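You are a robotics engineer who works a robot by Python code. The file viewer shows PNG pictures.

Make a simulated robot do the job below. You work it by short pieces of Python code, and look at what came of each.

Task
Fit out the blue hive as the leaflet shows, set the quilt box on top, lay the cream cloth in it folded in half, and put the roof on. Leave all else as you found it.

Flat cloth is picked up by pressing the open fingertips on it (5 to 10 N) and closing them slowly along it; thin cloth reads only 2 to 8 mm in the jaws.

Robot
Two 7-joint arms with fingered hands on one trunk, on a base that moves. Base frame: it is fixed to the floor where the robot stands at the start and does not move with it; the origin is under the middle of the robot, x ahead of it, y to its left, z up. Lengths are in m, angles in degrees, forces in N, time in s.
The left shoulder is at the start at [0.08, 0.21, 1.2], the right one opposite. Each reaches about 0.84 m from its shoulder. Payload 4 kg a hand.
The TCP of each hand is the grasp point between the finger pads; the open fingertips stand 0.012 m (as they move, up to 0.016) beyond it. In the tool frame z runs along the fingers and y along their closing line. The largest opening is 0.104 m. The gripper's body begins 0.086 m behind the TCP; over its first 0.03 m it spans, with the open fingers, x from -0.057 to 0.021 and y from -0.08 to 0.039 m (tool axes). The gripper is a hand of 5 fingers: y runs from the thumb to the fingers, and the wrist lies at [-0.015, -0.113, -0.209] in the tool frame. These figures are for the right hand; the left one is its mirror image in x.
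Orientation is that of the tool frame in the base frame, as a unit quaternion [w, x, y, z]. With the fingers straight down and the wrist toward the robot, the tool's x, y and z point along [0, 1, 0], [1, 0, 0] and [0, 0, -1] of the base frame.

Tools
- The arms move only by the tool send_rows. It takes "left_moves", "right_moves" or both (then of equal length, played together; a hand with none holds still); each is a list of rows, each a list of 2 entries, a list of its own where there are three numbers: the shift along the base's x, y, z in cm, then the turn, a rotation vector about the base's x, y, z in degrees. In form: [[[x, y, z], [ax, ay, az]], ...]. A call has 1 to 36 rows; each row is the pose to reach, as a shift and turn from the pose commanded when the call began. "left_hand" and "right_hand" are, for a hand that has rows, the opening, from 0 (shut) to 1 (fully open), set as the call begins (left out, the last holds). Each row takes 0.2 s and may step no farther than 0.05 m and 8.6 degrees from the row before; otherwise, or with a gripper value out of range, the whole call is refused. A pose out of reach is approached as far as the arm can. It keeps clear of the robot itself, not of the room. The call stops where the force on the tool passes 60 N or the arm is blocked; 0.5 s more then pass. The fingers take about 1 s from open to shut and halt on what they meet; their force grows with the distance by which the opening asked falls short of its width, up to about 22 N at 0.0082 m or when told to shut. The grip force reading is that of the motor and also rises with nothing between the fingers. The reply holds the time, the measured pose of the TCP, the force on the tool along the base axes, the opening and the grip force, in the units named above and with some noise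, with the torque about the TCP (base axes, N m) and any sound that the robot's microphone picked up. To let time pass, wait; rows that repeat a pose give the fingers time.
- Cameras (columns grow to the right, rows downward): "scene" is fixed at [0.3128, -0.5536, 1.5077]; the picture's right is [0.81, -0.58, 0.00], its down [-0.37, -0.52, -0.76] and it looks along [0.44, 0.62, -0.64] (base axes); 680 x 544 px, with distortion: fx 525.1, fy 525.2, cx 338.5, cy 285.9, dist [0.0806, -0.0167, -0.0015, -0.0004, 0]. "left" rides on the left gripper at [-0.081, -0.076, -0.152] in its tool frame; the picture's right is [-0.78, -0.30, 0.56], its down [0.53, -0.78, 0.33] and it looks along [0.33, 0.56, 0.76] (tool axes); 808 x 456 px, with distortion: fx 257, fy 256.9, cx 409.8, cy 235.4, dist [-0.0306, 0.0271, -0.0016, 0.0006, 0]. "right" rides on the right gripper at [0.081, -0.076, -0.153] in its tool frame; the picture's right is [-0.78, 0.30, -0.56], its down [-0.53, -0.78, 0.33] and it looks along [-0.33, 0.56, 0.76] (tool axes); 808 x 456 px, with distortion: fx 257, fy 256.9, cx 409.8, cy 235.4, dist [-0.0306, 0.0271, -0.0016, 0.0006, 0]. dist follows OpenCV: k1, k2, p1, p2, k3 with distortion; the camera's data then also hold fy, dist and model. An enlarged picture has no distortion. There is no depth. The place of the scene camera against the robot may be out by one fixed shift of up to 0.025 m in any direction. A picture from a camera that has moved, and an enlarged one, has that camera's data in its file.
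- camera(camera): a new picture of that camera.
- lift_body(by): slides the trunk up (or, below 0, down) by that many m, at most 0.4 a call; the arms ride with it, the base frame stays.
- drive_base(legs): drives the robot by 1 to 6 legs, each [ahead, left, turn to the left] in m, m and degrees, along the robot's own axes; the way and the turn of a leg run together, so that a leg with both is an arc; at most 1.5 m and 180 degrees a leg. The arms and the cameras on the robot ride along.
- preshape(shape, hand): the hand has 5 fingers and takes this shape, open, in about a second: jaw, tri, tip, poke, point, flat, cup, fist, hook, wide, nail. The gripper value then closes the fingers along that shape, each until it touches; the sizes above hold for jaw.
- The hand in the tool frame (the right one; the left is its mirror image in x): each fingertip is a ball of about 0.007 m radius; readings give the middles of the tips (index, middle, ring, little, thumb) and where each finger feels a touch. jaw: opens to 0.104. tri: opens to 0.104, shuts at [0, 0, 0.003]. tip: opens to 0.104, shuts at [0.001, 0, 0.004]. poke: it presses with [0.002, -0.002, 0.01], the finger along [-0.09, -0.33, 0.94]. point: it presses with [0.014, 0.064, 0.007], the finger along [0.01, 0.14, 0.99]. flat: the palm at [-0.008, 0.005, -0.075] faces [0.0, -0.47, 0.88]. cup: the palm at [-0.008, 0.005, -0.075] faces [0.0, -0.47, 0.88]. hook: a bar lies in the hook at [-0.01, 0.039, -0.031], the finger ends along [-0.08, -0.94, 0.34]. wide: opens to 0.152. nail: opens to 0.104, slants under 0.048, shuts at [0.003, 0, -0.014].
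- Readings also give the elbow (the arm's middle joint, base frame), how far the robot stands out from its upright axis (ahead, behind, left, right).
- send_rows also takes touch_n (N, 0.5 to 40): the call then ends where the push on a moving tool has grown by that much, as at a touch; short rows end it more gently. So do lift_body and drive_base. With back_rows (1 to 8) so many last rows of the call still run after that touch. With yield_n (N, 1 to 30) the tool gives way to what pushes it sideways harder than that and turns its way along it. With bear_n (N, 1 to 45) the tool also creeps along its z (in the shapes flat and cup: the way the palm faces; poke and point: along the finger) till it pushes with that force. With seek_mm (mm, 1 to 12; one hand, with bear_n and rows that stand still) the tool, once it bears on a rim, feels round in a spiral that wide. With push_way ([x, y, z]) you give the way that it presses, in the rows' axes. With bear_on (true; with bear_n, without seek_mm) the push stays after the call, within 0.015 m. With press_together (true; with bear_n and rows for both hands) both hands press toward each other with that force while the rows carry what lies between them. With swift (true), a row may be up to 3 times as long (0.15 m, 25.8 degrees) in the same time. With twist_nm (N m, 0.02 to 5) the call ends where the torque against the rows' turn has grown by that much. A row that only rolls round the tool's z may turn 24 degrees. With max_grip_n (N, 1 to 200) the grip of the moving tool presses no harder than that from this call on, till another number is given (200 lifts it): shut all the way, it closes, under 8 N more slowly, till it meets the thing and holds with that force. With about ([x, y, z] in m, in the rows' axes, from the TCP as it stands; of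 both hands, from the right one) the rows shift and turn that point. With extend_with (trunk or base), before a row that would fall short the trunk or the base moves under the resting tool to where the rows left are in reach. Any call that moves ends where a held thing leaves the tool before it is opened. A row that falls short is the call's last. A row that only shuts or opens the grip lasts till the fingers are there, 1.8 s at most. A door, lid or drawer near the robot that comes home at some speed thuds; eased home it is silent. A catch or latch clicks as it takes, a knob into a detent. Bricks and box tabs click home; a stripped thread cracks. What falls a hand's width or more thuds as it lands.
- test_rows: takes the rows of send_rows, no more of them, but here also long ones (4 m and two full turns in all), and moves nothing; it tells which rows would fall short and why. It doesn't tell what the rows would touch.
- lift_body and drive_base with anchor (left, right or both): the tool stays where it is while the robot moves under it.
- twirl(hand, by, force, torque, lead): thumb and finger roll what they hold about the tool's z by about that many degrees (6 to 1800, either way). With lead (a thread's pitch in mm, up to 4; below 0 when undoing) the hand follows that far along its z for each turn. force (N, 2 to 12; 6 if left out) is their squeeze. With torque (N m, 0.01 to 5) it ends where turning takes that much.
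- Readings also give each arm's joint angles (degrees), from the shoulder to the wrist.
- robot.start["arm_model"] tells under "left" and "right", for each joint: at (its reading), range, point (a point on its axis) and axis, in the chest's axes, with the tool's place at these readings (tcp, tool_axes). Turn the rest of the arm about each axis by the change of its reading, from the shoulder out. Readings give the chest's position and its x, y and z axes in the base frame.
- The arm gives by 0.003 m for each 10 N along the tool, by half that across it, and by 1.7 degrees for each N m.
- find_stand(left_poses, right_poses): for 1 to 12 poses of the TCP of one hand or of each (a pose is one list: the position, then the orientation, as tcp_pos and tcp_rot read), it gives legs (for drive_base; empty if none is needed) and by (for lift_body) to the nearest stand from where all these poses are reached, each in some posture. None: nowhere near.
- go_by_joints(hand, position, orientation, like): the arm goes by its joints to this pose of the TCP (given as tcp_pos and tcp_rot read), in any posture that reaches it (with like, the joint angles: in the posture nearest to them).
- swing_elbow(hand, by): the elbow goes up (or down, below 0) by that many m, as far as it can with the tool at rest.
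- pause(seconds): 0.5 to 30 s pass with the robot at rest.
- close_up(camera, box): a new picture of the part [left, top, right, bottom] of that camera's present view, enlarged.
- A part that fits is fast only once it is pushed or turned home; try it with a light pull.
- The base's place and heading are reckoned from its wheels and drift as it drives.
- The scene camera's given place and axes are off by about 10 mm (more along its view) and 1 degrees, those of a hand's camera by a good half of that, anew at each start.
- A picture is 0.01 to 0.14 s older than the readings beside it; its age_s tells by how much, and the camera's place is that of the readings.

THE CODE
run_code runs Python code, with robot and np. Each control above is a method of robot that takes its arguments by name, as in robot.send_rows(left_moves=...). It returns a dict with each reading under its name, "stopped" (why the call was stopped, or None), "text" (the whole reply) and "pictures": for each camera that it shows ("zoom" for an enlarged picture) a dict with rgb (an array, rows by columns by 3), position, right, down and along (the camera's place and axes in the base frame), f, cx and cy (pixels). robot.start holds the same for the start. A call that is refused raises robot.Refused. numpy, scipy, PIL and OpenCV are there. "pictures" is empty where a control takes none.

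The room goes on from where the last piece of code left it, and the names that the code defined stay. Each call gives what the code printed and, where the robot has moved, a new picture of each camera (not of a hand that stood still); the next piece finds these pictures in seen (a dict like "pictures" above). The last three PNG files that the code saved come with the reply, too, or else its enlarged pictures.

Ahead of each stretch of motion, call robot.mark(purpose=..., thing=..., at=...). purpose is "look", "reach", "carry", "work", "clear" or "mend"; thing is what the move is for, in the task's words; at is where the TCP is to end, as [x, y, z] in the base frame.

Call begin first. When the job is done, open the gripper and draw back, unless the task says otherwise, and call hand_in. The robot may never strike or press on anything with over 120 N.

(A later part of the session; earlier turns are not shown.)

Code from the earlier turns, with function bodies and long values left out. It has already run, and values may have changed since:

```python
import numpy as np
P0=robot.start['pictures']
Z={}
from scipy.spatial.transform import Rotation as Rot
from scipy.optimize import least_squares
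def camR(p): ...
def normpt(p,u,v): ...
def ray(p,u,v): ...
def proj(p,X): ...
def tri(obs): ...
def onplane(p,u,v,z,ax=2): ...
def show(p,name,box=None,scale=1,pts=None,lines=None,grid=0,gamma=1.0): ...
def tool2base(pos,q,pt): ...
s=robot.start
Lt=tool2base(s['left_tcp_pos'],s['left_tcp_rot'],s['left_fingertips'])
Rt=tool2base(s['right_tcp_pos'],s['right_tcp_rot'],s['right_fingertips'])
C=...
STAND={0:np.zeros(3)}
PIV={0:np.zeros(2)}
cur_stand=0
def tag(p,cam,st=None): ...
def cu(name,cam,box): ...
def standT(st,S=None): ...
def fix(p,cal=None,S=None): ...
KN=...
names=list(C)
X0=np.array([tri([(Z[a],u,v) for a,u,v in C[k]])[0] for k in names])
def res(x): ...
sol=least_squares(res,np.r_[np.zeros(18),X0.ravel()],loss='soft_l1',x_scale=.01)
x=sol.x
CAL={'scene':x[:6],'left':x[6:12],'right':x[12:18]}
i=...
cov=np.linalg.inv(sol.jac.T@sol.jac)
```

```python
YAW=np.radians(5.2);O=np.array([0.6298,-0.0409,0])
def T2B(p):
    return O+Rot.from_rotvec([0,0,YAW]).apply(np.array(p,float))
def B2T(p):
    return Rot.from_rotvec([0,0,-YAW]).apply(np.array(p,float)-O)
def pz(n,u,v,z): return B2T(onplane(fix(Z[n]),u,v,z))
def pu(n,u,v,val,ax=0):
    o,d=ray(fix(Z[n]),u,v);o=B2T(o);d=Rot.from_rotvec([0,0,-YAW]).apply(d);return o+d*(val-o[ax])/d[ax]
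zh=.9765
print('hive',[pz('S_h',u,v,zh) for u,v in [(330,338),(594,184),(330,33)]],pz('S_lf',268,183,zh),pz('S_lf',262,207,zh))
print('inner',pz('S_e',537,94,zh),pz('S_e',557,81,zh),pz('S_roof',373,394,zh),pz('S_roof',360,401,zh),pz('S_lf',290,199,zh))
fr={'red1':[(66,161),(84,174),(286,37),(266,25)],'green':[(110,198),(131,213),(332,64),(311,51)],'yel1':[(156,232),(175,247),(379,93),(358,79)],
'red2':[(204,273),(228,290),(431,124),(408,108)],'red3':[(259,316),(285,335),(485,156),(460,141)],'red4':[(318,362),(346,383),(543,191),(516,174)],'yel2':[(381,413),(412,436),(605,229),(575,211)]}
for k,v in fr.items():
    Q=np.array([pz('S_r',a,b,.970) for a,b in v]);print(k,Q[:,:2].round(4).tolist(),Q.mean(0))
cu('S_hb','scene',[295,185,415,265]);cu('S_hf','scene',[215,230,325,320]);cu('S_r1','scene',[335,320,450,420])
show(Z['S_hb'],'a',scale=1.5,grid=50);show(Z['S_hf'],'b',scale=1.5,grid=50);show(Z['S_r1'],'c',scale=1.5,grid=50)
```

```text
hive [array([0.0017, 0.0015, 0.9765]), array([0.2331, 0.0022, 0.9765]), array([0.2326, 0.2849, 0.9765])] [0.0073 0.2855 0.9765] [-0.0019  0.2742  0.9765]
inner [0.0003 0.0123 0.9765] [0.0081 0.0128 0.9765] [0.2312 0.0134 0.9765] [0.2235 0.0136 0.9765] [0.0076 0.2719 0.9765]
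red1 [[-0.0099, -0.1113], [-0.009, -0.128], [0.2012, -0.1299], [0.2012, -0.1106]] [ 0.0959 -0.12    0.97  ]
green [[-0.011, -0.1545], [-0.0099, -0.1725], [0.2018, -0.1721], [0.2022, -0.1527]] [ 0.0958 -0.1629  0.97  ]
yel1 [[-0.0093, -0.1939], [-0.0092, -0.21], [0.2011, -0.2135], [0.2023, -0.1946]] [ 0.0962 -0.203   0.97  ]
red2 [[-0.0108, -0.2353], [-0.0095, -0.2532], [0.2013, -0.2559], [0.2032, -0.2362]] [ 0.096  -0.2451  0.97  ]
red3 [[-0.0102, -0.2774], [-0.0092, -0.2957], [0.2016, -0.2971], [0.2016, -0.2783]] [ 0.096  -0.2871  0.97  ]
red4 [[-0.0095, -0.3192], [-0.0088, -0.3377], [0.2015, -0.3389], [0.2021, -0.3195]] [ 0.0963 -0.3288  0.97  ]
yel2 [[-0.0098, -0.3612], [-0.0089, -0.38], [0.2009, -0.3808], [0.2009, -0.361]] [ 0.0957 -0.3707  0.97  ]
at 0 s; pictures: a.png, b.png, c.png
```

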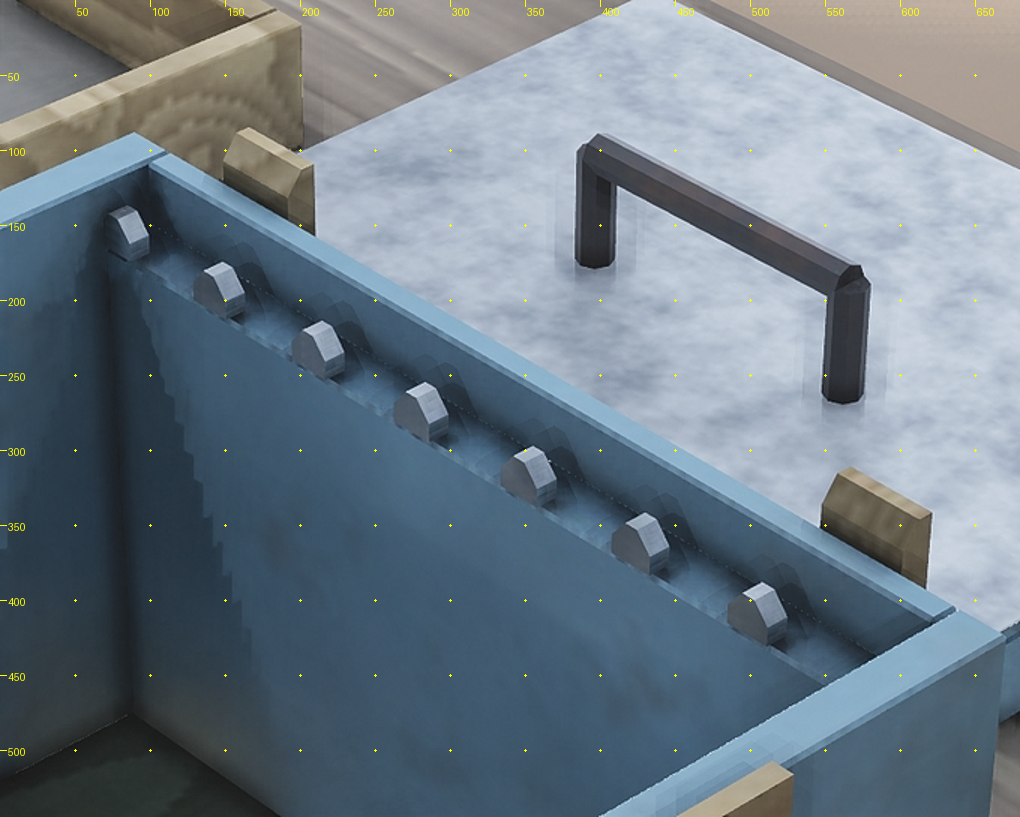

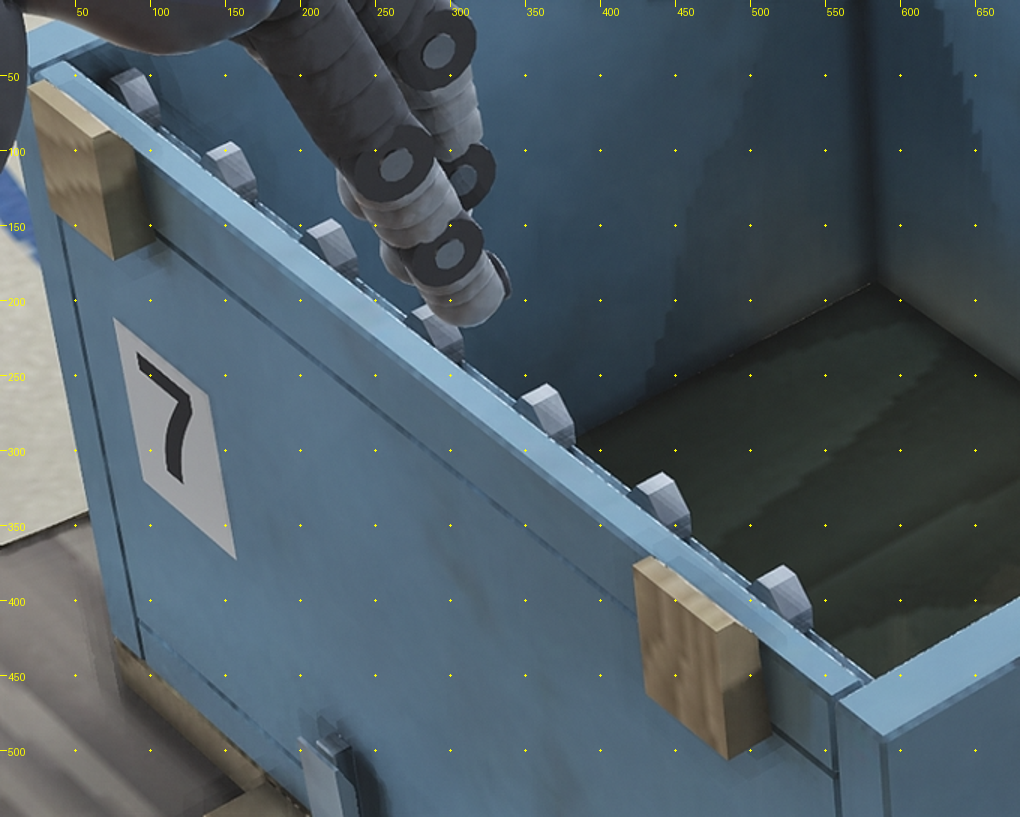

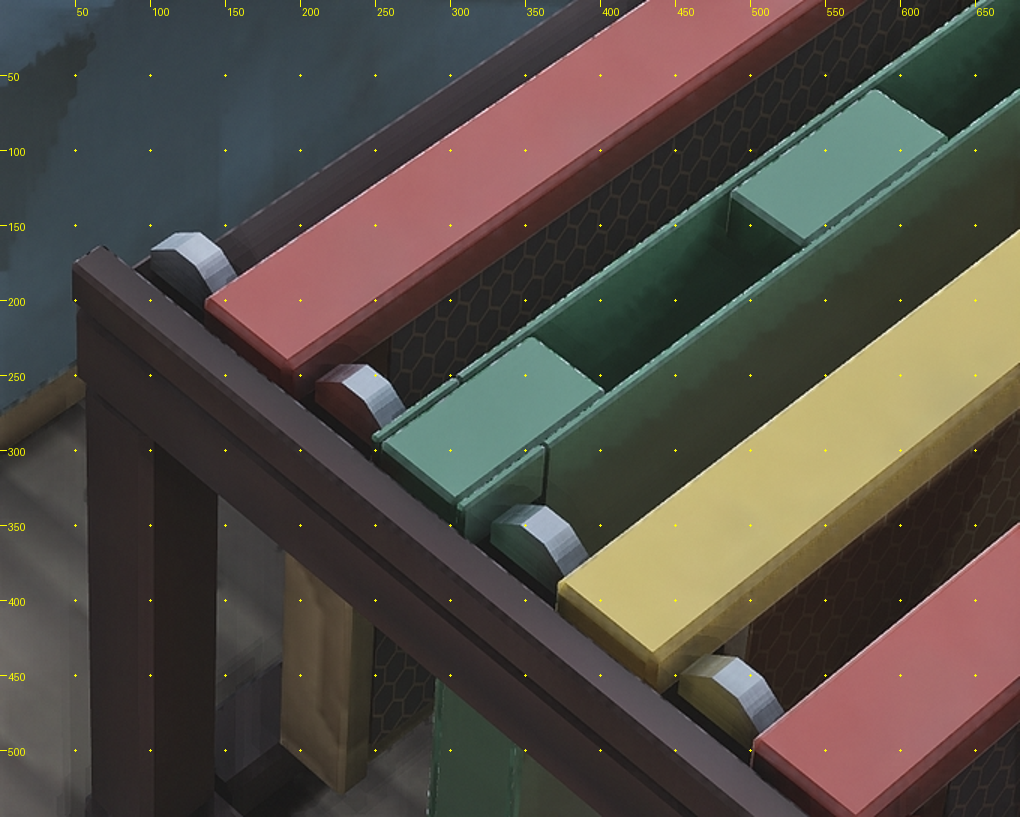

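```python
print('ledge seam',pu('S_hf',833/1.5,776/1.5,0.001),pu('S_hf',400/1.5,432/1.5,0.001))
zl=.9605
print('ledge edge',pz('S_hb',828/1.5,687/1.5,zl),pz('S_hb',190/1.5,303/1.5,zl))
print('floor corner',pu('S_hb',130/1.5,714/1.5,.273,1))
for u,v in [(121,209),(215,265),(315,323),(418,386),(527,450),(639,516),(756,587)]:
    print(pu('S_hb',u/1.5+4,v/1.5-1.3,.213))
for u,v in [(131,70),(226,144),(326,221),(433,301),(544,387),(657,475),(778,568)]:
    print(pu('S_hf',u/1.5,v/1.5,.021))
print('spacer base',pz('S_hb',728/1.5,620/1.5,zl),pz('S_hb',770/1.5,645/1.5,zl),pz('S_hb',786/1.5,636/1.5,zl))
print('tabs', [pu('S_hf',u/1.5,v/1.5,-.008) for u,v in [(634,565),(720,631),(727,758),(646,693),(30,87),(95,138),(113,259)]])
print('back tabs',[pu('S_hb',u/1.5,v/1.5,.233) for u,v in [(822,507),(903,557),(225,161),(294,200)]],[pu('S_hb',u/1.5,v/1.5,.241) for u,v in [(851,467),(931,512),(248,128),(314,166)]])
# frame body
print('frame side bottom',pu('S_r1',343/1.5,793/1.5,-.129,1),pu('S_r1',281/1.5,742/1.5,-.111,1),pu('S_r1',366/1.5,776/1.5,-.129,1))
print('green',pu('S_r1',545/1.5,445/1.5,-.173,1),pu('S_r1',545/1.5,500/1.5,-.173,1),pu('S_r1',460/1.5,510/1.5,-.173,1),pu('S_r1',462/1.5,542/1.5,-.173,1))
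print('green mid',[pz('S_r1',u/1.5,v/1.5,.970) for u,v in [(731,196),(805,243),(948,137),(877,89)]])
zt=.804
print('quilt',[pz('S_q',u,v,z) for z in (.84,.85,.86) for u,v in [(294,133),(486,69),(652,159)]])
print('quilt bot',pz('S_q',301,174,zt),pz('S_hb',303/1.5,146/1.5,zt))
print('cloth',[pz('S_q',u,v,zt+.002) for u,v in [(80,263),(312,471),(120,250)]])
print('roof',[pz('S_roof',u,v,z) for z in (.83,.84,.85) for u,v in [(221,84),(613,276)]],pz('S_roof',603,326,zt))
print('table',[pz('S_q',u,v,zt) for u,v in [(592,59),(60,310),(250,495)]])
```

```text
ledge seam [0.001  0.0163 0.9562] [0.001  0.148  0.9558]
ledge edge [0.2083 0.0271 0.9605] [0.2082 0.2372 0.9605]
floor corner [0.2101 0.273  0.8186]
[0.213  0.266  0.9724]
[0.213  0.2308 0.9723]
[0.213  0.1948 0.9725]
[0.213  0.1593 0.972 ]
[0.213  0.1231 0.9721]
[0.213  0.0875 0.9721]
[0.213  0.0519 0.9716]
[0.021  0.2712 0.9683]
[0.021  0.2358 0.9679]
[0.021  0.2    0.9678]
[0.021  0.1634 0.9683]
[0.021  0.1272 0.968 ]
[0.021  0.092  0.9676]
[0.021  0.0561 0.9675]
spacer base [0.21   0.0586 0.9605] [0.2101 0.046  0.9605] [0.215  0.046  0.9605]
tabs [array([-0.008 ,  0.0583,  0.9832]), array([-0.008 ,  0.0337,  0.9836]), array([-0.008 ,  0.0351,  0.9533]), array([-0.008 ,  0.0587,  0.9531]), array([-0.008 ,  0.2582,  0.9839]), array([-0.008 ,  0.234 ,  0.9839]), array([-0.008 ,  0.2359,  0.9535])]
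back tabs [array([0.233 , 0.0543, 0.9812]), array([0.233 , 0.0305, 0.9803]), array([0.233 , 0.2526, 0.9828]), array([0.233 , 0.2272, 0.9829])] [array([0.241 , 0.0539, 0.988 ]), array([0.241 , 0.0307, 0.988 ]), array([0.241 , 0.2532, 0.9884]), array([0.241 , 0.2291, 0.9881])]
frame side bottom [ 0.0099 -0.129   0.8333] [ 0.0107 -0.111   0.8309] [ 0.0161 -0.129   0.8331]
green [ 0.0086 -0.173   0.9713] [ 0.0098 -0.173   0.9566] [-0.0114 -0.173   0.9707] [-0.0104 -0.173   0.9619]
green mid [array([ 0.0755, -0.1544,  0.97  ]), array([ 0.0765, -0.1706,  0.97  ]), array([ 0.1152, -0.1705,  0.97  ]), array([ 0.1153, -0.154 ,  0.97  ])]
quilt [array([0.2363, 0.7955, 0.84  ]), array([0.4712, 0.7859, 0.84  ]), array([0.4686, 0.5021, 0.84  ]), array([0.2275, 0.7766, 0.85  ]), array([0.4589, 0.7672, 0.85  ]), array([0.4563, 0.4875, 0.85  ]), array([0.2187, 0.7577, 0.86  ]), array([0.4466, 0.7484, 0.86  ]), array([0.444 , 0.4729, 0.86  ])]
quilt bot [0.2265 0.7769 0.804 ] [0.4565 0.4895 0.804 ]
cloth [array([-0.0173,  0.7625,  0.806 ]), array([-0.013 ,  0.3467,  0.806 ]), array([0.0209, 0.7589, 0.806 ])]
roof [array([0.5768, 0.453 , 0.83  ]), array([0.5773, 0.1353, 0.83  ]), array([0.5631, 0.4394, 0.84  ]), array([0.5637, 0.1263, 0.84  ]), array([0.5494, 0.4258, 0.85  ]), array([0.55  , 0.1173, 0.85  ])] [0.5663 0.1293 0.804 ]
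table [array([0.6229, 0.7902, 0.804 ]), array([-0.0635,  0.7012,  0.804 ]), array([-0.0617,  0.356 ,  0.804 ])]
at 0 s; pictures: none, as the robot has not moved
```

```python
print('gate plate',[pu('S_g',u,v,-.0255) for u,v in [(242,166),(439,344)]])
print('knob root',[pu('S_g',u,v,-.0255) for u,v in [(296,224),(371,288),(368,332)]])
for uu in (-.040,-.043,-.046):
    print('knob front',uu,[pu('S_g',u,v,uu) for u,v in [(263,253),(337,320),(337,356),(264,290)]])
print('holder guides',[pu('S_g',u,v,-.030) for u,v in [(212,200),(246,232),(243,293),(409,377),(445,410),(436,474)]])
print('hive guides',[pu('S_e',u,v,-.007) for u,v in [(212,115),(238,139),(250,215),(349,237),(373,258),(386,340)]])
print('hive guides back',[pu('S_e',u,v,.001) for u,v in [(243,119),(394,252),(403,328)]])
print('board',[pz('S_e',u,v,.8165) for u,v in [(120,185),(386,431),(463,385),(195,141)]])
print('side tab',[pu('S_h',u,v,-.008,1) for u,v in [(440,281),(529,230),(526,284),(440,335)]])
F=fix(P0['right'])
for z in (.15,.25,.35): print('base',z,[onplane(F,u,v,z) for u,v in [(68,337),(189,363),(198,440)]])
print('legs',B2T(onplane(F,327,302,0)),B2T(onplane(F,352,311,0)),B2T(onplane(fix(P0['left']),436,392,0)))
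print('cloth stripes',[pz('S_lf',u,v,.806) for u,v in [(128,175),(148,175),(240,285),(255,268),(268,312),(302,472)]])
print('roof handle',[pz('S_hb',u/1.5,v/1.5,.84) for u,v in [(595,258),(843,392)]],pu('S_hb',600/1.5,148/1.5,.433),pu('S_hb',848/1.5,280/1.5,.433))
AM=robot.start['arm_model']
def fk(h,q):
    m=AM[h];R=np.eye(3);t=np.zeros(3);pts=[]
    for i in range(7):
        a=np.array(m['axis'][i]);a=a/np.linalg.norm(a);p=np.array(m['point'][i])
        pts.append(R@p+t)
        Ri=Rot.from_rotvec(a*np.radians(q[i]-m['at'][i])).as_matrix()
        t=R@(p-Ri@p)+t;R=R@Ri
    A=np.array(m['tool_axes']).T
    return R@np.array(m['tcp'])+t,R@A,np.array(pts)
def ik(h,p,R,q0,w=1e-4):
    rg=np.array(AM[h]['range'])
    def f(q):
        P,RR,_=fk(h,q)
        return np.r_[P-p,.2*Rot.from_matrix(RR@R.T).as_rotvec(),w*np.radians(q-q0)]
    s=least_squares(f,np.clip(q0,rg[:,0]+2,rg[:,1]-2),bounds=(rg[:,0]+1,rg[:,1]-1))
    return s.x,np.linalg.norm(s.fun[:6])
R0=np.array([[0,1,0],[1,0,0],[0,0,-1]],float).T
def Rz(d): return Rot.from_euler('z',d,degrees=True).as_matrix()
def Ry(d): return Rot.from_euler('y',d,degrees=True).as_matrix()
def Rx(d): return Rot.from_euler('x',d,degrees=True).as_matrix()
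RF=Rz(90)@R0; RG=Ry(-45)@Rz(-90)@R0
print(RF,RG)
for bu,bv,cz in [(-.42,.05,1.35),(-.42,.05,1.42),(-.38,.08,1.40)]:
    print(bu,bv,cz);q=np.array(AM['right']['at'])
    for p in [(.096,-.203,.97),(.096,-.371,.97),(.096,-.371,1.14),(.117,.0355,1.14),(.117,.2515,1.14),(.117,.2515,.97)]:
        q,e=ik('right',np.array(p)-[bu,bv,cz],RF,q,3e-3);print('  ',p,q.round(0),round(e,4),fk('right',q)[2][3]+[bu,bv,cz])
    q=np.array(AM['right']['at'])
    for p in [(-.035,-.245,.85),(-.01,.1435,.89),(-.01,.1435,.85)]:
        q,e=ik('right',np.array(p)-[bu,bv,cz],RG,q,3e-3);print('  g',p,q.round(0),round(e,4),fk('right',q)[2][3]+[bu,bv,cz])
```

```text
gate plate [array([-0.0255, -0.2061,  0.877 ]), array([-0.0255, -0.2837,  0.8759])]
knob root [array([-0.0255, -0.2288,  0.8723]), array([-0.0255, -0.2583,  0.8737]), array([-0.0255, -0.2596,  0.8517])]
knob front -0.04 [array([-0.04  , -0.229 ,  0.8726]), array([-0.04  , -0.2583,  0.8729]), array([-0.04  , -0.26  ,  0.8557]), array([-0.04  , -0.2308,  0.855 ])]
knob front -0.043 [array([-0.043 , -0.2314,  0.8786]), array([-0.043 , -0.2604,  0.8789]), array([-0.043 , -0.2621,  0.8619]), array([-0.043 , -0.2332,  0.8612])]
knob front -0.046 [array([-0.046 , -0.2338,  0.8847]), array([-0.046 , -0.2625,  0.8849]), array([-0.046 , -0.2642,  0.8681]), array([-0.046 , -0.2355,  0.8674])]
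holder guides [array([-0.03  , -0.1992,  0.8558]), array([-0.03  , -0.2137,  0.8553]), array([-0.03  , -0.2148,  0.8228]), array([-0.03  , -0.2788,  0.857 ]), array([-0.03  , -0.2923,  0.8568]), array([-0.03  , -0.2935,  0.8222])]
hive guides [array([-0.007 ,  0.1938,  0.8524]), array([-0.007 ,  0.178 ,  0.8518]), array([-0.007 ,  0.1781,  0.8155]), array([-0.007 ,  0.113 ,  0.8519]), array([-0.007 ,  0.0996,  0.852 ]), array([-0.007 ,  0.0978,  0.8147])]
hive guides back [array([0.001 , 0.187 , 0.8502]), array([0.001 , 0.0992, 0.8497]), array([0.001 , 0.0991, 0.8138])]
board [array([-0.0331,  0.2213,  0.8165]), array([-0.032 ,  0.0636,  0.8165]), array([-0.0012,  0.0628,  0.8165]), array([-0.0003,  0.2228,  0.8165])]
side tab [array([ 0.0816, -0.008 ,  0.9817]), array([ 0.1596, -0.008 ,  0.9809]), array([ 0.1597, -0.008 ,  0.9357]), array([ 0.0818, -0.008 ,  0.9371])]
base 0.15 [array([0.2401, 0.1353, 0.15  ]), array([ 0.256 , -0.1112,  0.15  ]), array([ 0.109 , -0.2465,  0.15  ])]
base 0.25 [array([0.2484, 0.1052, 0.25  ]), array([ 0.2627, -0.1175,  0.25  ]), array([ 0.1299, -0.2397,  0.25  ])]
base 0.35 [array([0.2566, 0.0751, 0.35  ]), array([ 0.2695, -0.1237,  0.35  ]), array([ 0.1509, -0.2328,  0.35  ])]
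legs [-0.0477 -0.3704  0.    ] [-0.0443 -0.495   0.    ] [-0.0269  0.7097  0.    ]
cloth stripes [array([0.0804, 0.577 , 0.806 ]), array([0.0871, 0.5708, 0.806 ]), array([0.0731, 0.468 , 0.806 ]), array([0.0845, 0.4746, 0.806 ]), array([0.0716, 0.4429, 0.806 ]), array([0.025, 0.341, 0.806])]
roof handle [array([0.4348, 0.332 , 0.84  ]), array([0.4354, 0.2323, 0.84  ])] [0.433  0.3291 0.8783] [0.433  0.2308 0.8779]
[[-1.  0.  0.]
 [ 0.  1.  0.]
 [ 0.  0. -1.]] [[ 0.7071  0.      0.7071]
 [ 0.     -1.      0.    ]
 [ 0.7071  0.     -0.7071]]
-0.42 0.05 1.35
   (0.096, -0.203, 0.97) [ 40.  48. -45.  56.  69. -96. -91.] 0.0002 [-0.1873 -0.3067  1.1407]
   (0.096, -0.371, 0.97) [  43.   65.  -43.   20.   71.  -99. -119.] 0.0002 [-0.156  -0.3497  1.213 ]
   (0.096, -0.371, 1.14) [  48.   77.  -45.   36.   82. -114. -101.] 0.0 [-0.1607 -0.3837  1.2692]
   (0.117, 0.0355, 1.14) [ 14.  66. -48.  66.  78. -91. -50.] 0.0001 [-0.0854 -0.2391  1.2183]
   (0.117, 0.2515, 1.14) [-19.  78. -49.  35.  75. -75. -46.] 0.0001 [-0.0627 -0.0796  1.277 ]
   (0.117, 0.2515, 0.97) [-25.  67. -48.  18.  77. -59. -64.] 0.0001 [-0.0918 -0.0588  1.22  ]
  g (-0.035, -0.245, 0.85) [ 25. -25. -18.  91. -71. -38. 143.] 0.0006 [-0.4757 -0.1049  1.087 ]
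  g (-0.01, 0.1435, 0.89) [  90.  -44. -113.   39.  -99.  -83.  171.] 0.0028 [-0.3591  0.0451  1.1312]
  g (-0.01, 0.1435, 0.85) [  94.  -40. -121.   36.  -90.  -81.  171.] 0.0178 [-0.3457  0.0283  1.1162]
-0.42 0.05 1.42
   (0.096, -0.203, 0.97) [  37.   45.  -45.   46.   67.  -88. -100.] 0.0003 [-0.1883 -0.2923  1.2006]
   (0.096, -0.371, 0.97) [  37.   65.  -41.    3.   70.  -89. -131.] 0.0064 [-0.1372 -0.329   1.2828]
   (0.096, -0.371, 1.14) [  46.   69.  -40.   33.   72. -110. -107.] 0.0001 [-0.1617 -0.3672  1.302 ]
   (0.117, 0.0355, 1.14) [ 12.  56. -43.  64.  69. -88. -57.] 0.0001 [-0.1095 -0.2218  1.2426]
   (0.117, 0.2515, 1.14) [-21.  70. -43.  33.  68. -71. -51.] 0.0001 [-0.0787 -0.0725  1.307 ]
   (0.117, 0.2515, 0.97) [-31.  65. -36.   3.  75. -51. -78.] 0.0082 [-0.11   -0.0314  1.2804]
  g (-0.035, -0.245, 0.85) [ 13. -18. -13.  73. -80. -40. 163.] 0.0006 [-0.4514 -0.1393  1.1416]
  g (-0.01, 0.1435, 0.89) [  95.  -40. -119.   34.  -91.  -77.  171.] 0.0297 [-0.3428  0.0265  1.1848]
  g (-0.01, 0.1435, 0.85) [  98.  -38. -119.   30.  -90.  -72.  171.] 0.046 [-0.3341  0.0203  1.1802]
-0.38 0.08 1.4
   (0.096, -0.203, 0.97) [ 48.  42. -48.  58.  66. -94. -98.] 0.0002 [-0.1875 -0.2802  1.1684]
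   (0.096, -0.371, 0.97) [  47.   62.  -45.   16.   70.  -96. -128.] 0.0003 [-0.1361 -0.3268  1.2481]
   (0.096, -0.371, 1.14) [  55.   69.  -45.   41.   78. -114. -106.] 0.0001 [-0.1561 -0.3633  1.2831]
   (0.117, 0.0355, 1.14) [ 22.  54. -49.  78.  73. -92. -51.] 0.0001 [-0.0896 -0.2311  1.2157]
   (0.117, 0.2515, 1.14) [-11.  65. -50.  55.  69. -75. -39.] 0.0001 [-0.0379 -0.0949  1.2636]
   (0.117, 0.2515, 0.97) [-16.  54. -50.  37.  70. -57. -58.] 0.0001 [-0.0738 -0.0786  1.2133]
  g (-0.035, -0.245, 0.85) [ 69. -33. -21.  82.  32.   6.  15.] 0.0002 [-0.3748  0.0351  1.1598]
  g (-0.01, 0.1435, 0.89) [ 89. -59. -49.  38.  16.  66.  13.] 0.0002 [-0.321   0.1332  1.2554]
  g (-0.01, 0.1435, 0.85) [ 97. -51. -52.  22.  14.  72.  17.] 0.0001 [-0.29    0.1107  1.2205]
at 0 s; pictures: none, as the robot has not moved
```

```python
LAST=robot.start
LOG=[]
def brief(r,hs=('left','right')):
    print('t',r['time'],'stopped',r['stopped'])
    for h in hs:
        p,R=pose(h,r)
        print(' ',h,'T',p,'F',np.round(RT.T@np.array(r[h+'_ft_force']),1),'Tq',np.round(RT.T@np.array(r[h+'_ft_torque']),2),'w',r[h+'_gripper_width'],'g',r[h+'_grasp_force'],'q',r[h+'_joint angles'])
    for l in r['text'].split('\n'):
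        if not any(l.startswith(k) for k in ('time','left_','right_','trunk','robot x','stands','chest')): print('  >',l)
        elif 'touch' in l: print('  >',l)
RT=Rot.from_rotvec([0,0,YAW]).as_matrix()
def q2R(q): return Rot.from_quat([q[1],q[2],q[3],q[0]]).as_matrix()
def R2q(R):
    q=Rot.from_matrix(R).as_quat();return [float(q[3]),float(q[0]),float(q[1]),float(q[2])]
def rd2T(p,R,st=None):
    Rs,t=standT(cur_stand if st is None else st);return B2T(Rs@np.array(p)+t),RT.T@Rs@R
def T2rd(p,R=np.eye(3)):
    Rs,t=standT(cur_stand);return Rs.T@(T2B(p)-t),Rs.T@RT@R
def pose(h,r=None):
    r=r or LAST;return rd2T(r[h+'_tcp_pos'],q2R(r[h+'_tcp_rot']))
def mark(purpose,thing,p): robot.mark(purpose=purpose,thing=thing,at=[round(float(a),4) for a in T2rd(p)[0]])
def drive_to(u,v,yaw=0,**kw):
    global LAST,cur_stand
    x,y,hd=LAST['robot x, y, heading']
    p,R=T2rd([u,v,0],Rz(yaw));d=Rz(-hd)@(p-[x,y,0]);turn=np.degrees(np.arctan2(R[1,0],R[0,0]))-hd
    d=Rz(-turn/2)@d
    print('leg',d[:2],turn)
    r=robot.drive_base(legs=[[float(d[0]),float(d[1]),float(turn)]],**kw);LAST=r;LOG.append(r)
    Rs,t=standT(cur_stand);n=cur_stand+1;PIV[n]=np.array(r['robot x, y, heading'][:2]);pv=np.r_[PIV[n],0]
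    STAND[n]=np.r_[(Rs@pv+t-pv)[:2],STAND[cur_stand][2]];cur_stand=n
    CMD.clear();return r
CMD={}
mark('reach','yellow frame',[.096,-.203,.97])
r=robot.lift_body(by=0.15);LAST=r;brief(r)
r=drive_to(-.37,.05);brief(r);print(r['robot x, y, heading'],r['chest position'],r['stands out'])
```

```text
t 2.4 stopped None
  left T [-0.0614  0.1199  1.1654] F [ 0.3 -0.6  0.2] Tq [ 0.02 -0.    0.01] w 0.1039 g 0.0 q [-6.7, 48.4, -16.3, 93.6, -0.7, -105.8, 21.1]
  right T [-0.2482 -0.1931  1.1855] F [-0.2 -0.4 -0.2] Tq [ 0.01 -0.   -0.02] w 0.1033 g 0.0 q [57.9, 49.4, -45.6, 130.3, 45.2, -115.3, 27.2]
leg [ 0.2535 -0.0345] 4.999999999999999
t 5.1 stopped None
  left T [0.1854 0.1201 1.1655] F [0.3 0.3 0.4] Tq [-0.01  0.01 -0.01] w 0.1039 g 0.0 q [-6.7, 48.5, -16.3, 93.7, -0.7, -106.0, 21.1]
  right T [ 0.0266 -0.2074  1.1837] F [ 0.4 -0.1 -1. ] Tq [ 0.01  0.01 -0.01] w 0.1033 g 0.0 q [57.8, 49.4, -45.6, 130.4, 45.2, -115.3, 27.2]
[0.2569, -0.0245, 4.9] [0.2583, -0.0256, 1.3484] [0.634, 0.27, 0.281, 0.478]
at 5 s; pictures: scene, right, left
```

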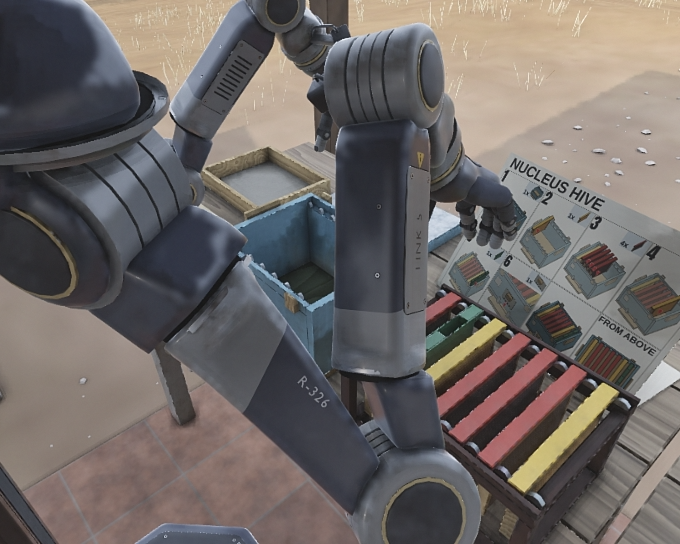

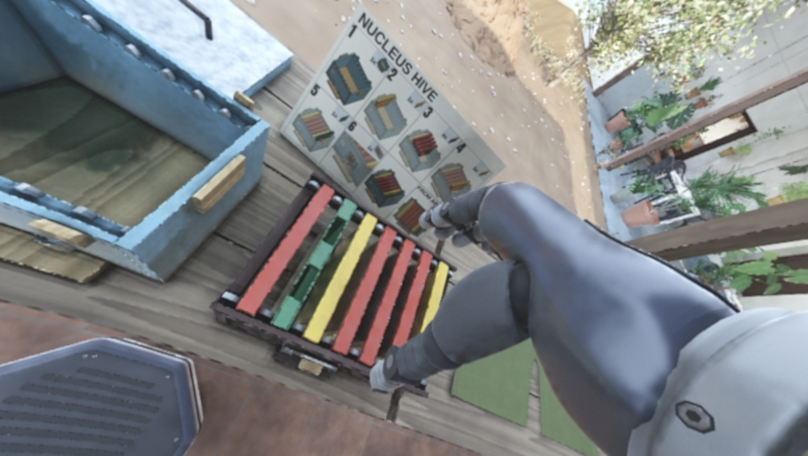

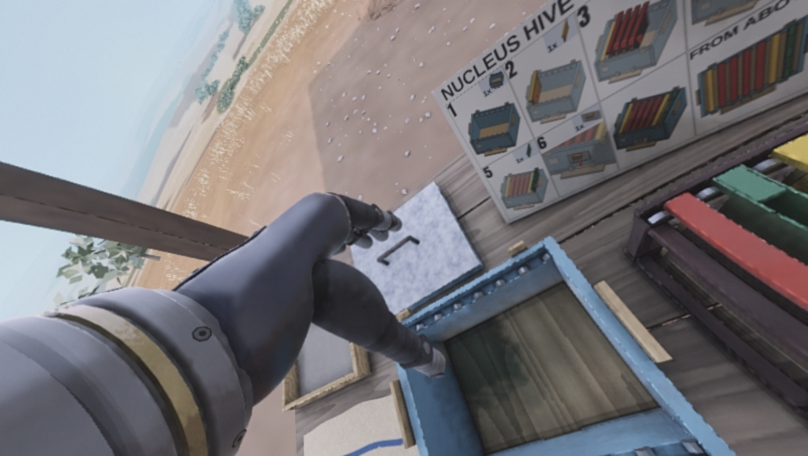

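```python
cu('La','left',[380,220,760,456]);cu('Ra','right',[0,60,300,300]);cu('Rb','right',[200,160,470,400]);cu('Lb','left',[620,100,808,300]);cu('Lc','left',[260,160,520,456]);cu('Ll','left',[520,0,808,200])
show(Z['La'],'a',scale=1.5);show(Z['Ra'],'b',scale=1.5);show(Z['Rb'],'c',scale=1.5)
```

```text
at 5 s; pictures: a.png, b.png, c.png
```

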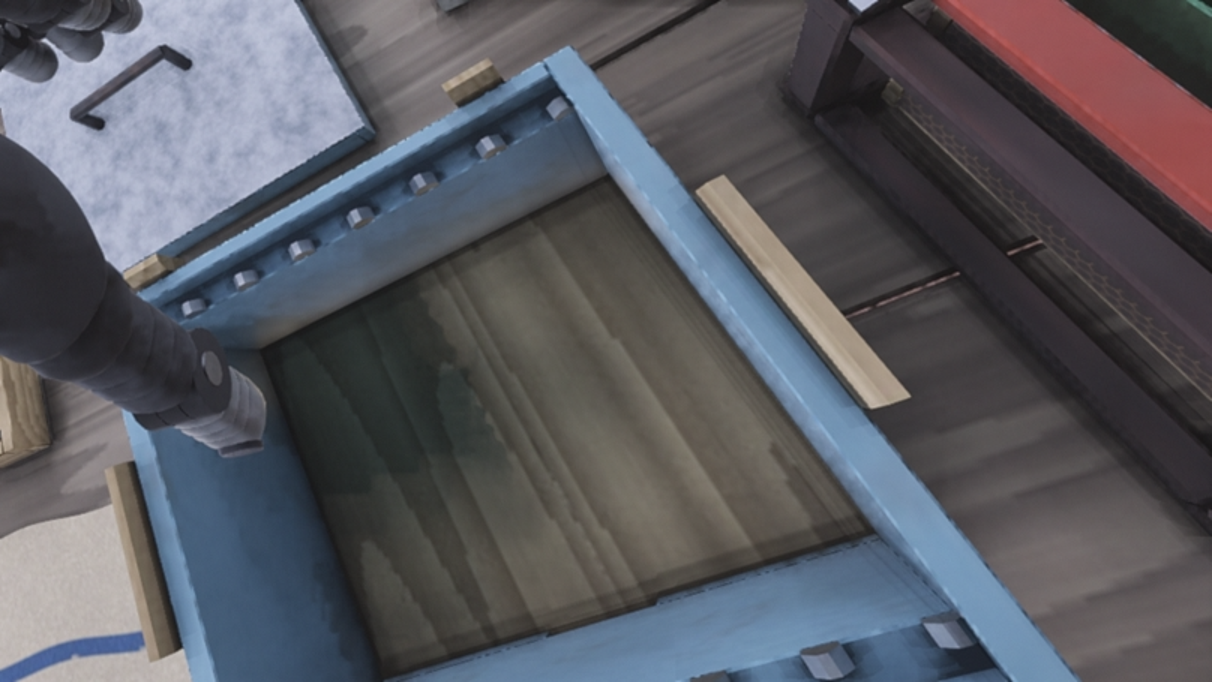

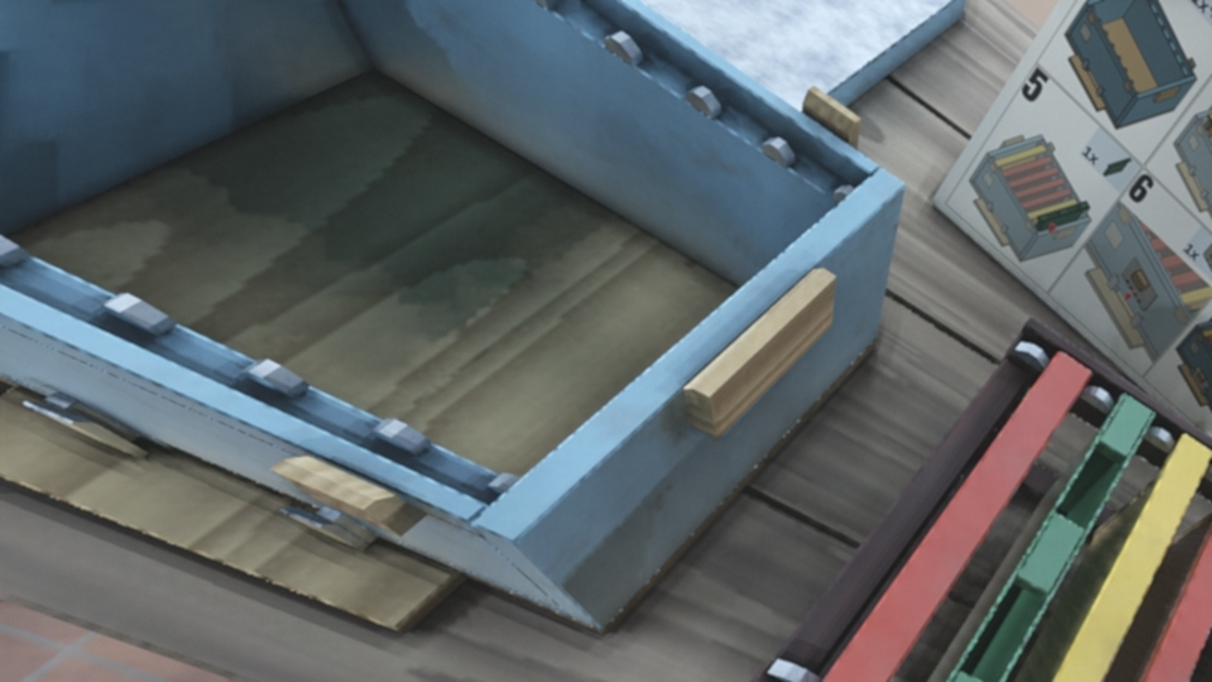

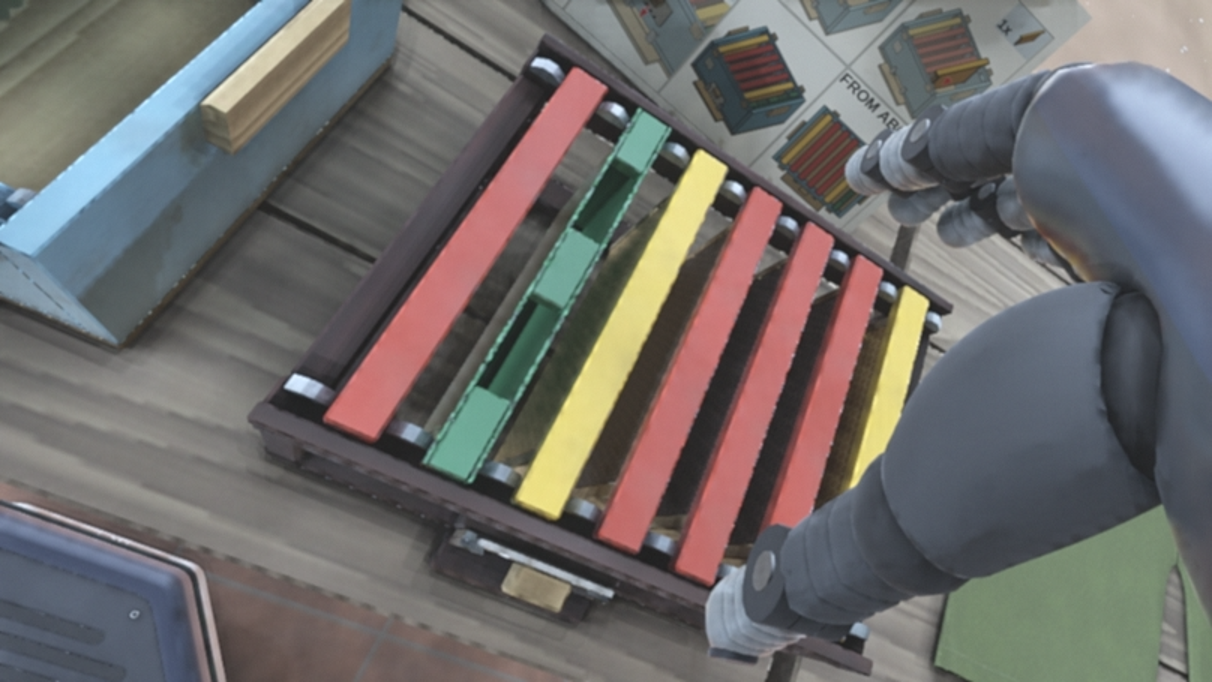

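```python
show(Z['Lb'],'d',scale=1.5);show(Z['Lc'],'e',scale=1.5);show(Z['Ll'],'f',scale=1.5)
```

```text
at 5 s; pictures: d.png, e.png, f.png
```

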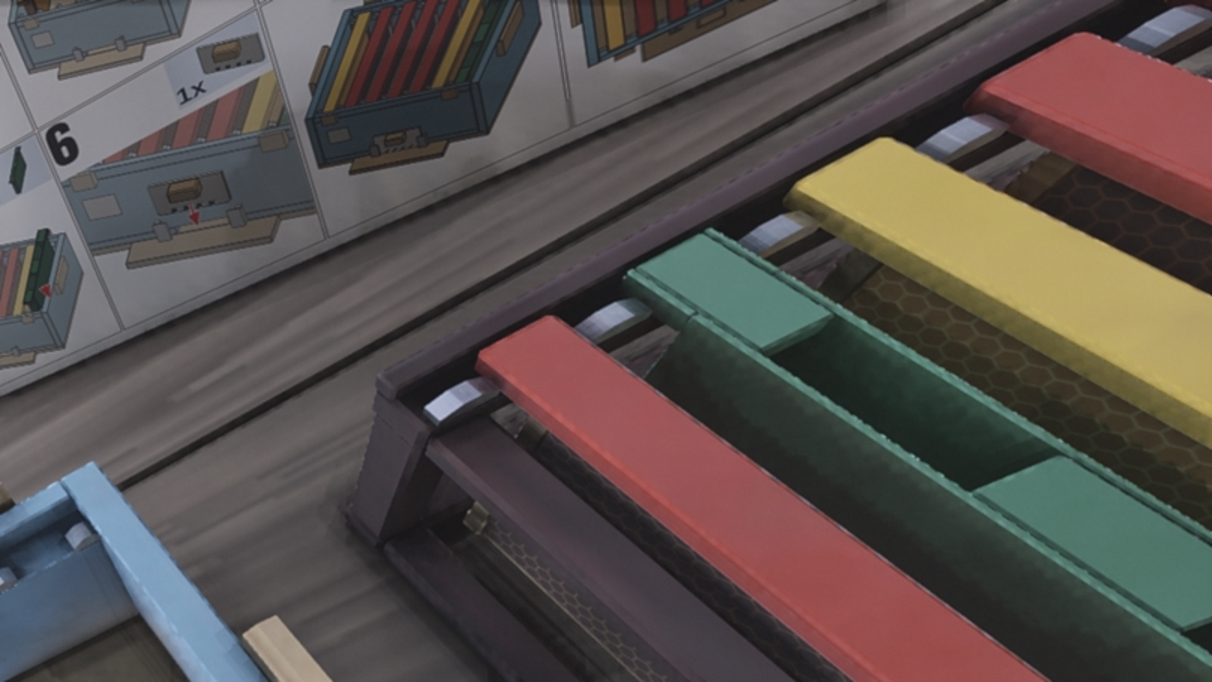

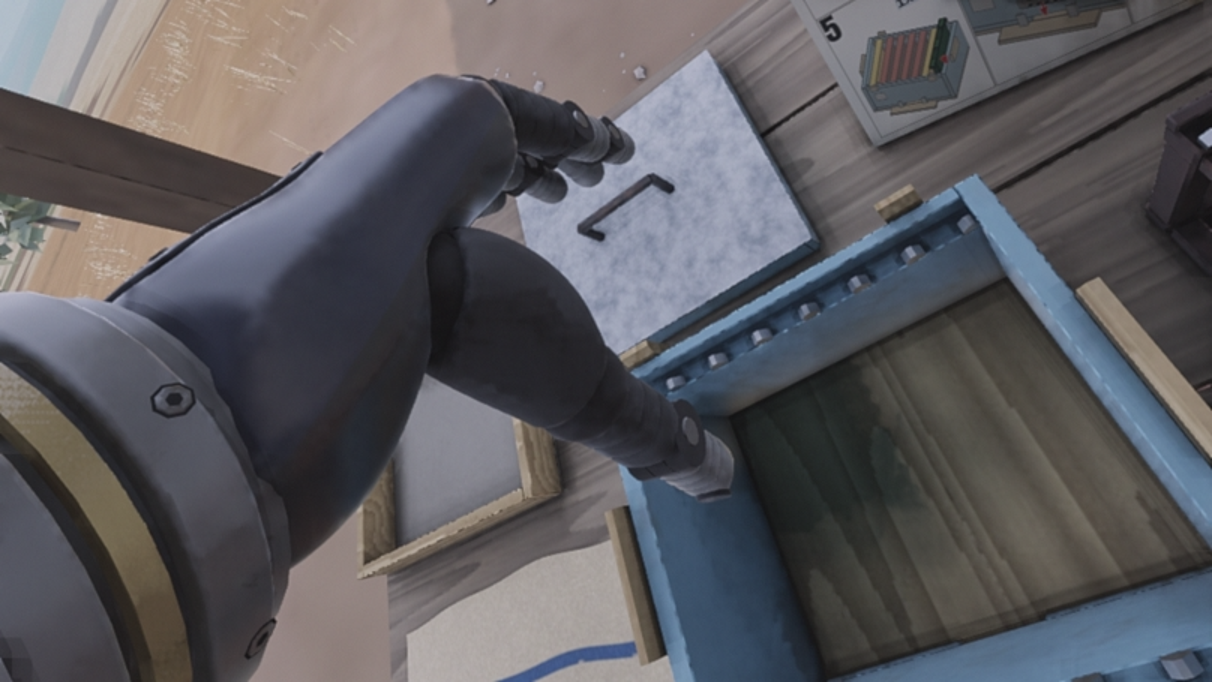

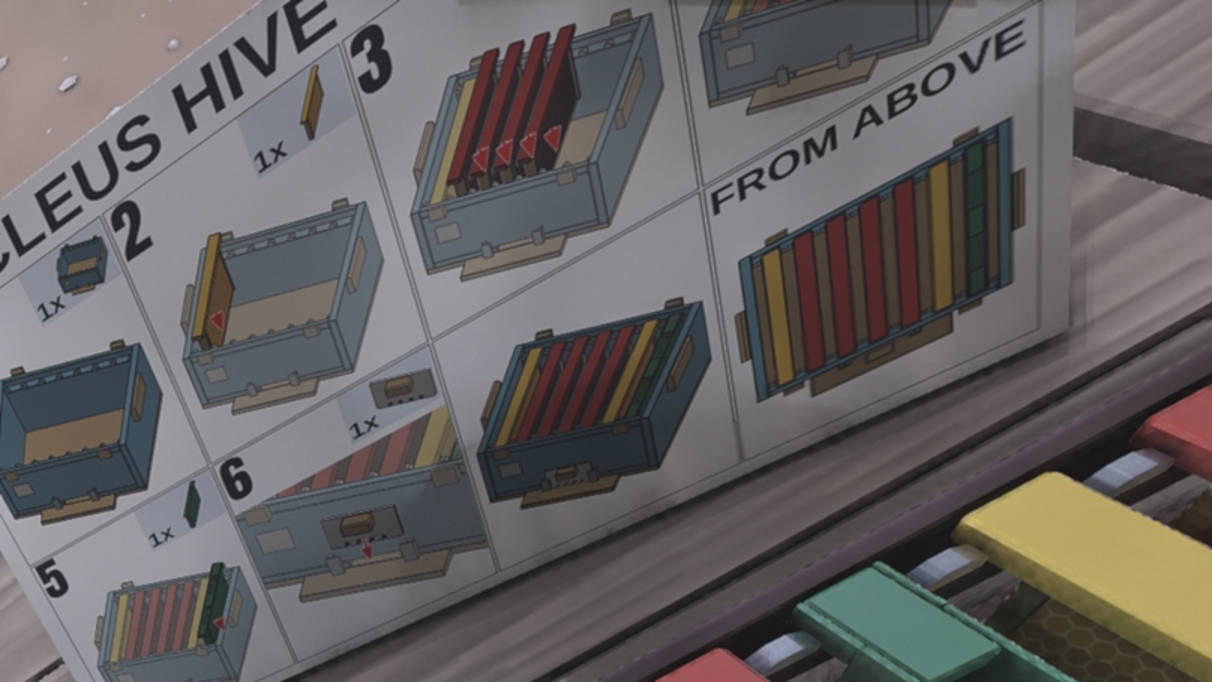

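```python
def add(pic,sc,**kw):
    for k,(u,v) in kw.items():
        C.setdefault(k,[]);C[k]=[o for o in C[k] if o[0]!=pic]+[(pic,(u+.5)/sc-.5,(v+.5)/sc-.5)]
for k,v in fr.items():
    add('S_r',1,**{k+'_'+c:q for c,q in zip(['fl','fr','br','bl'],v)})
add('La',1.5,hbr_top=(569,46),floor_bl=(261,349),floor_br=(610,176),floor_fr=(877,535),post_l=(96,122),post_r=(185,62))
add('Ra',1.5,hfr_top=(515,541),hbr_top=(905,186),hfr_bot=(604,634),floor_bl=(374,69),board_fr_top=(398,628),red1_bl=(1059,351),red1_br=(1092,372))
add('Rb',1.5,hfr_top=(35,258),hfr_bot=(118,349),red1_fl=(324,419),red1_fr=(377,438),red1_bl=(574,68),red1_br=(608,88),yel1_fl=(516,499),yel1_fr=(558,516),yel1_bl=(699,150),yel1_br=(728,168),
 red2_fl=(598,536),red2_fr=(638,551),red2_bl=(757,187),red2_br=(782,204),red3_fl=(675,569),red3_fr=(712,583),red3_bl=(810,222),red3_br=(834,238),red4_bl=(860,256),red4_br=(883,270),yel2_bl=(906,286),yel2_br=(929,300),
 green_fl=(423,461),green_fr=(471,481),green_bl=(640,108),green_br=(671,128))
add('Lb',1.5,hbr_top=(93,462),red1_bl=(479,353),red1_br=(550,315),green_bl=(626,273),green_br=(709,229),yel1_bl=(793,186),yel1_br=(886,137),red2_bl=(978,88),red2_br=(1083,32))
add('Lc',1.5,hbr_top=(975,175),floor_bl=(729,415),floor_br=(1008,277),post_l=(598,235),post_r=(668,187),roof_br=(706,51),quilt_fl=(358,574),quilt_fr=(530,497))
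add('S_hb',1.5,floor_bl=(130,714),post_l=(595,258),post_r=(843,392),hbl_top=(135,133),hbr_top=(1004,638))
add('S_roof',1,roof_br=(613,276));add('S_q',1,quilt_fl=(294,133))
ZEQ=[('hfr_top','hbr_top'),('hfr_top','hbl_top'),('board_fr_top','board_fl_top'),('hfr_bot','rack_fl_bot'),('gate_tl','gate_tr'),('floor_bl','floor_br'),('floor_bl','floor_fr'),('floor_bl','board_fr_top'),('post_l','post_r'),('quilt_fl','quilt_fr')]
ZEQ+=[('red1_fl',k+'_'+c) for k in fr for c in ('fl','fr','bl','br') if (k,c)!=('red1','fl')]
PT={}
KNS=[(a,u,v,P,s,0) for a,u,v,P,s in KN]
def BA(verbose=True):
    global CAL,STAND
    zn={a for e in ZEQ for a in e}
    names=[k for k in C if len(C[k])>1 or k in zn]
    X0=[]
    for k in names:
        if k in PT: X0.append(PT[k])
        elif len(C[k])>1: X0.append(tri([(fix(Z[a]),u,v) for a,u,v in C[k]])[0])
        else: X0.append(onplane(fix(Z[C[k][0][0]]),*C[k][0][1:],.9))
    sts=[s for s in STAND if s>0];ns=len(sts)
    pics=sorted({o[0] for k in names for o in C[k]}|{o[0] for o in KNS})
    idx={k:i for i,k in enumerate(names)}
    ob={a:([idx[k] for k in names for o in C[k] if o[0]==a],np.array([o[1:] for k in names for o in C[k] if o[0]==a]).reshape(-1,2)) for a in pics}
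    def unpack(x):
        cal={'scene':x[:6],'left':x[6:12],'right':x[12:18]};S={0:np.zeros(3)}
        for i,s in enumerate(sts): S[s]=x[18+3*i:21+3*i]
        return cal,S,x[18+3*ns:].reshape(-1,3)
    def res(x,det=False):
        cal,S,X=unpack(x);F={a:fix(Z[a],cal,S) for a in pics};r=[];D={}
        for a in pics:
            I,uv=ob[a]
            if len(I):
                d=np.linalg.norm(X[I]-F[a]['position'],axis=1)
                sg=np.sqrt(1.0+(0.0007*F[a]['f']/d)**2)[:,None]
                e=(proj(F[a],X[I])-uv)/sg;r+=list(e.ravel());D[a]={names[i]:q.round(1) for i,q in zip(I,e) if np.abs(q).max()>2}
        for a,u,v,P,s,st in KNS:
            Rs,t=standT(st,S);r+=list((proj(F[a],Rs@P+t)[0]-[u,v])/s)
        r+=list(x[:3]/.018)+list(x[3:6]/.015)
        for o in (6,12): r+=list(x[o:o+3]/[.005,.005,.008])+list(x[o+3:o+6]/.009)
        for s in sts: r+=list(S[s]/[.02,.02,.03])
        for a,b in ZEQ: r.append((X[idx[a]][2]-X[idx[b]][2])/.0007)
        r+=list((X[idx['hfr_top']][:2]-X[idx['hfr_bot']][:2])/.001)
        return D if det else np.array(r)
    x0=np.r_[CAL['scene'],CAL['left'],CAL['right'],np.ravel([STAND[s] for s in sts]),np.ravel(X0)]
    sol=least_squares(res,x0,loss='soft_l1',x_scale=.01,max_nfev=30)
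    CAL,STAND,X=unpack(sol.x);PT.update(dict(zip(names,X)))
    sd=np.sqrt(np.diag(np.linalg.inv(sol.jac.T@sol.jac)))
    print('cost',sol.cost,len(sol.fun));print(sol.x[:18].reshape(3,6));print(sd[:18].reshape(3,6));print(STAND,sd[18:18+3*ns]);print({a:d for a,d in res(sol.x,True).items() if d})
    if verbose:
        for k in names:
            if k.split('_')[0] not in fr: print(k,B2T(PT[k]))
        for k in fr:
            Q=np.array([B2T(PT[k+'_'+c]) for c in ('fl','fr','br','bl')]);d=Q[2]+Q[3]-Q[0]-Q[1]
            print(k,Q.mean(0),'len',round(d[0]/2,4),'yaw',round(np.degrees(d[1]/d[0]),2),'w',round((Q[0,1]+Q[3,1]-Q[1,1]-Q[2,1])/2,4))
import time;t0=time.time();BA();print(time.time()-t0)
```

```text
cost 685.9473813060922 346
[[ 0.0047 -0.0015 -0.0069  0.0234 -0.0023  0.019 ]
 [ 0.0041 -0.0002 -0.0158  0.0094 -0.0151  0.0026]
 [-0.0001  0.0008  0.0064  0.0036 -0.0146  0.0062]]
[[0.0026 0.0026 0.0022 0.0033 0.0032 0.0025]
 [0.0012 0.0009 0.0012 0.0033 0.0037 0.0026]
 [0.001  0.001  0.0013 0.0034 0.0032 0.0028]]
{0: array([0., 0., 0.]), 1: array([ 0.0017, -0.0007, -0.0009])} [0.0013 0.0017 0.0024]
{'Lc': {'quilt_fl': array([0.4, 2.5])}, 'R1': {'board_fr_top': array([ 1.6, -2. ]), 'gate_tr': array([-2. ,  0.3])}, 'Ra': {'hfr_bot': array([2.1, 0.3])}, 'Rb': {'hfr_bot': array([3.8, 0. ])}, 'S_hb': {'hbl_top': array([-0., -4.])}, 'S_r': {'yel1_fr': array([2.4, 0.9])}}
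hfr_top [0.0017 0.0017 0.9745]
hfr_bot [0.0014 0.0024 0.8029]
hbr_top [0.2342 0.0028 0.9747]
board_fr_top [-0.0323  0.0635  0.8205]
rack_fl_top [-0.0172 -0.0856  0.9657]
gate_tl [-0.0219 -0.2049  0.8754]
board_fl_top [-0.0331  0.2208  0.8205]
tab_fr_bl [-0.0095  0.0565  0.9561]
tab_fr_br [-0.0086  0.0331  0.956 ]
cloth_fr [-0.0175  0.3382  0.8171]
gate_tr [-0.0238 -0.2834  0.8756]
rack_fl_bot [-0.0171 -0.0865  0.8024]
floor_bl [0.2096 0.2736 0.8231]
floor_br [0.124  0.0274 1.218 ]
floor_fr [0.0227 0.0163 0.8215]
post_l [0.444  0.3439 0.837 ]
post_r [0.4435 0.2413 0.8371]
roof_br [0.5727 0.1345 0.837 ]
quilt_fl [0.2222 0.7661 0.8631]
quilt_fr [0.2156 0.4864 0.8631]
hbl_top [0.2879 0.3597 0.9338]
red1 [ 0.0984 -0.1184  0.9683] len 0.2121 yaw 0.07 w 0.0204
green [ 0.0986 -0.1609  0.968 ] len 0.2131 yaw 0.18 w 0.0207
yel1 [ 0.0987 -0.2022  0.9682] len 0.2118 yaw -0.04 w 0.0199
red2 [ 0.0985 -0.244   0.968 ] len 0.2127 yaw -0.14 w 0.02
red3 [ 0.0985 -0.2861  0.9679] len 0.2122 yaw -0.09 w 0.0193
red4 [ 0.0984 -0.328   0.968 ] len 0.212 yaw 0.01 w 0.019
yel2 [ 0.098  -0.37    0.9679] len 0.2118 yaw 0.14 w 0.0196
22.705706357955933
at 5 s; pictures: none, as the robot has not moved
```

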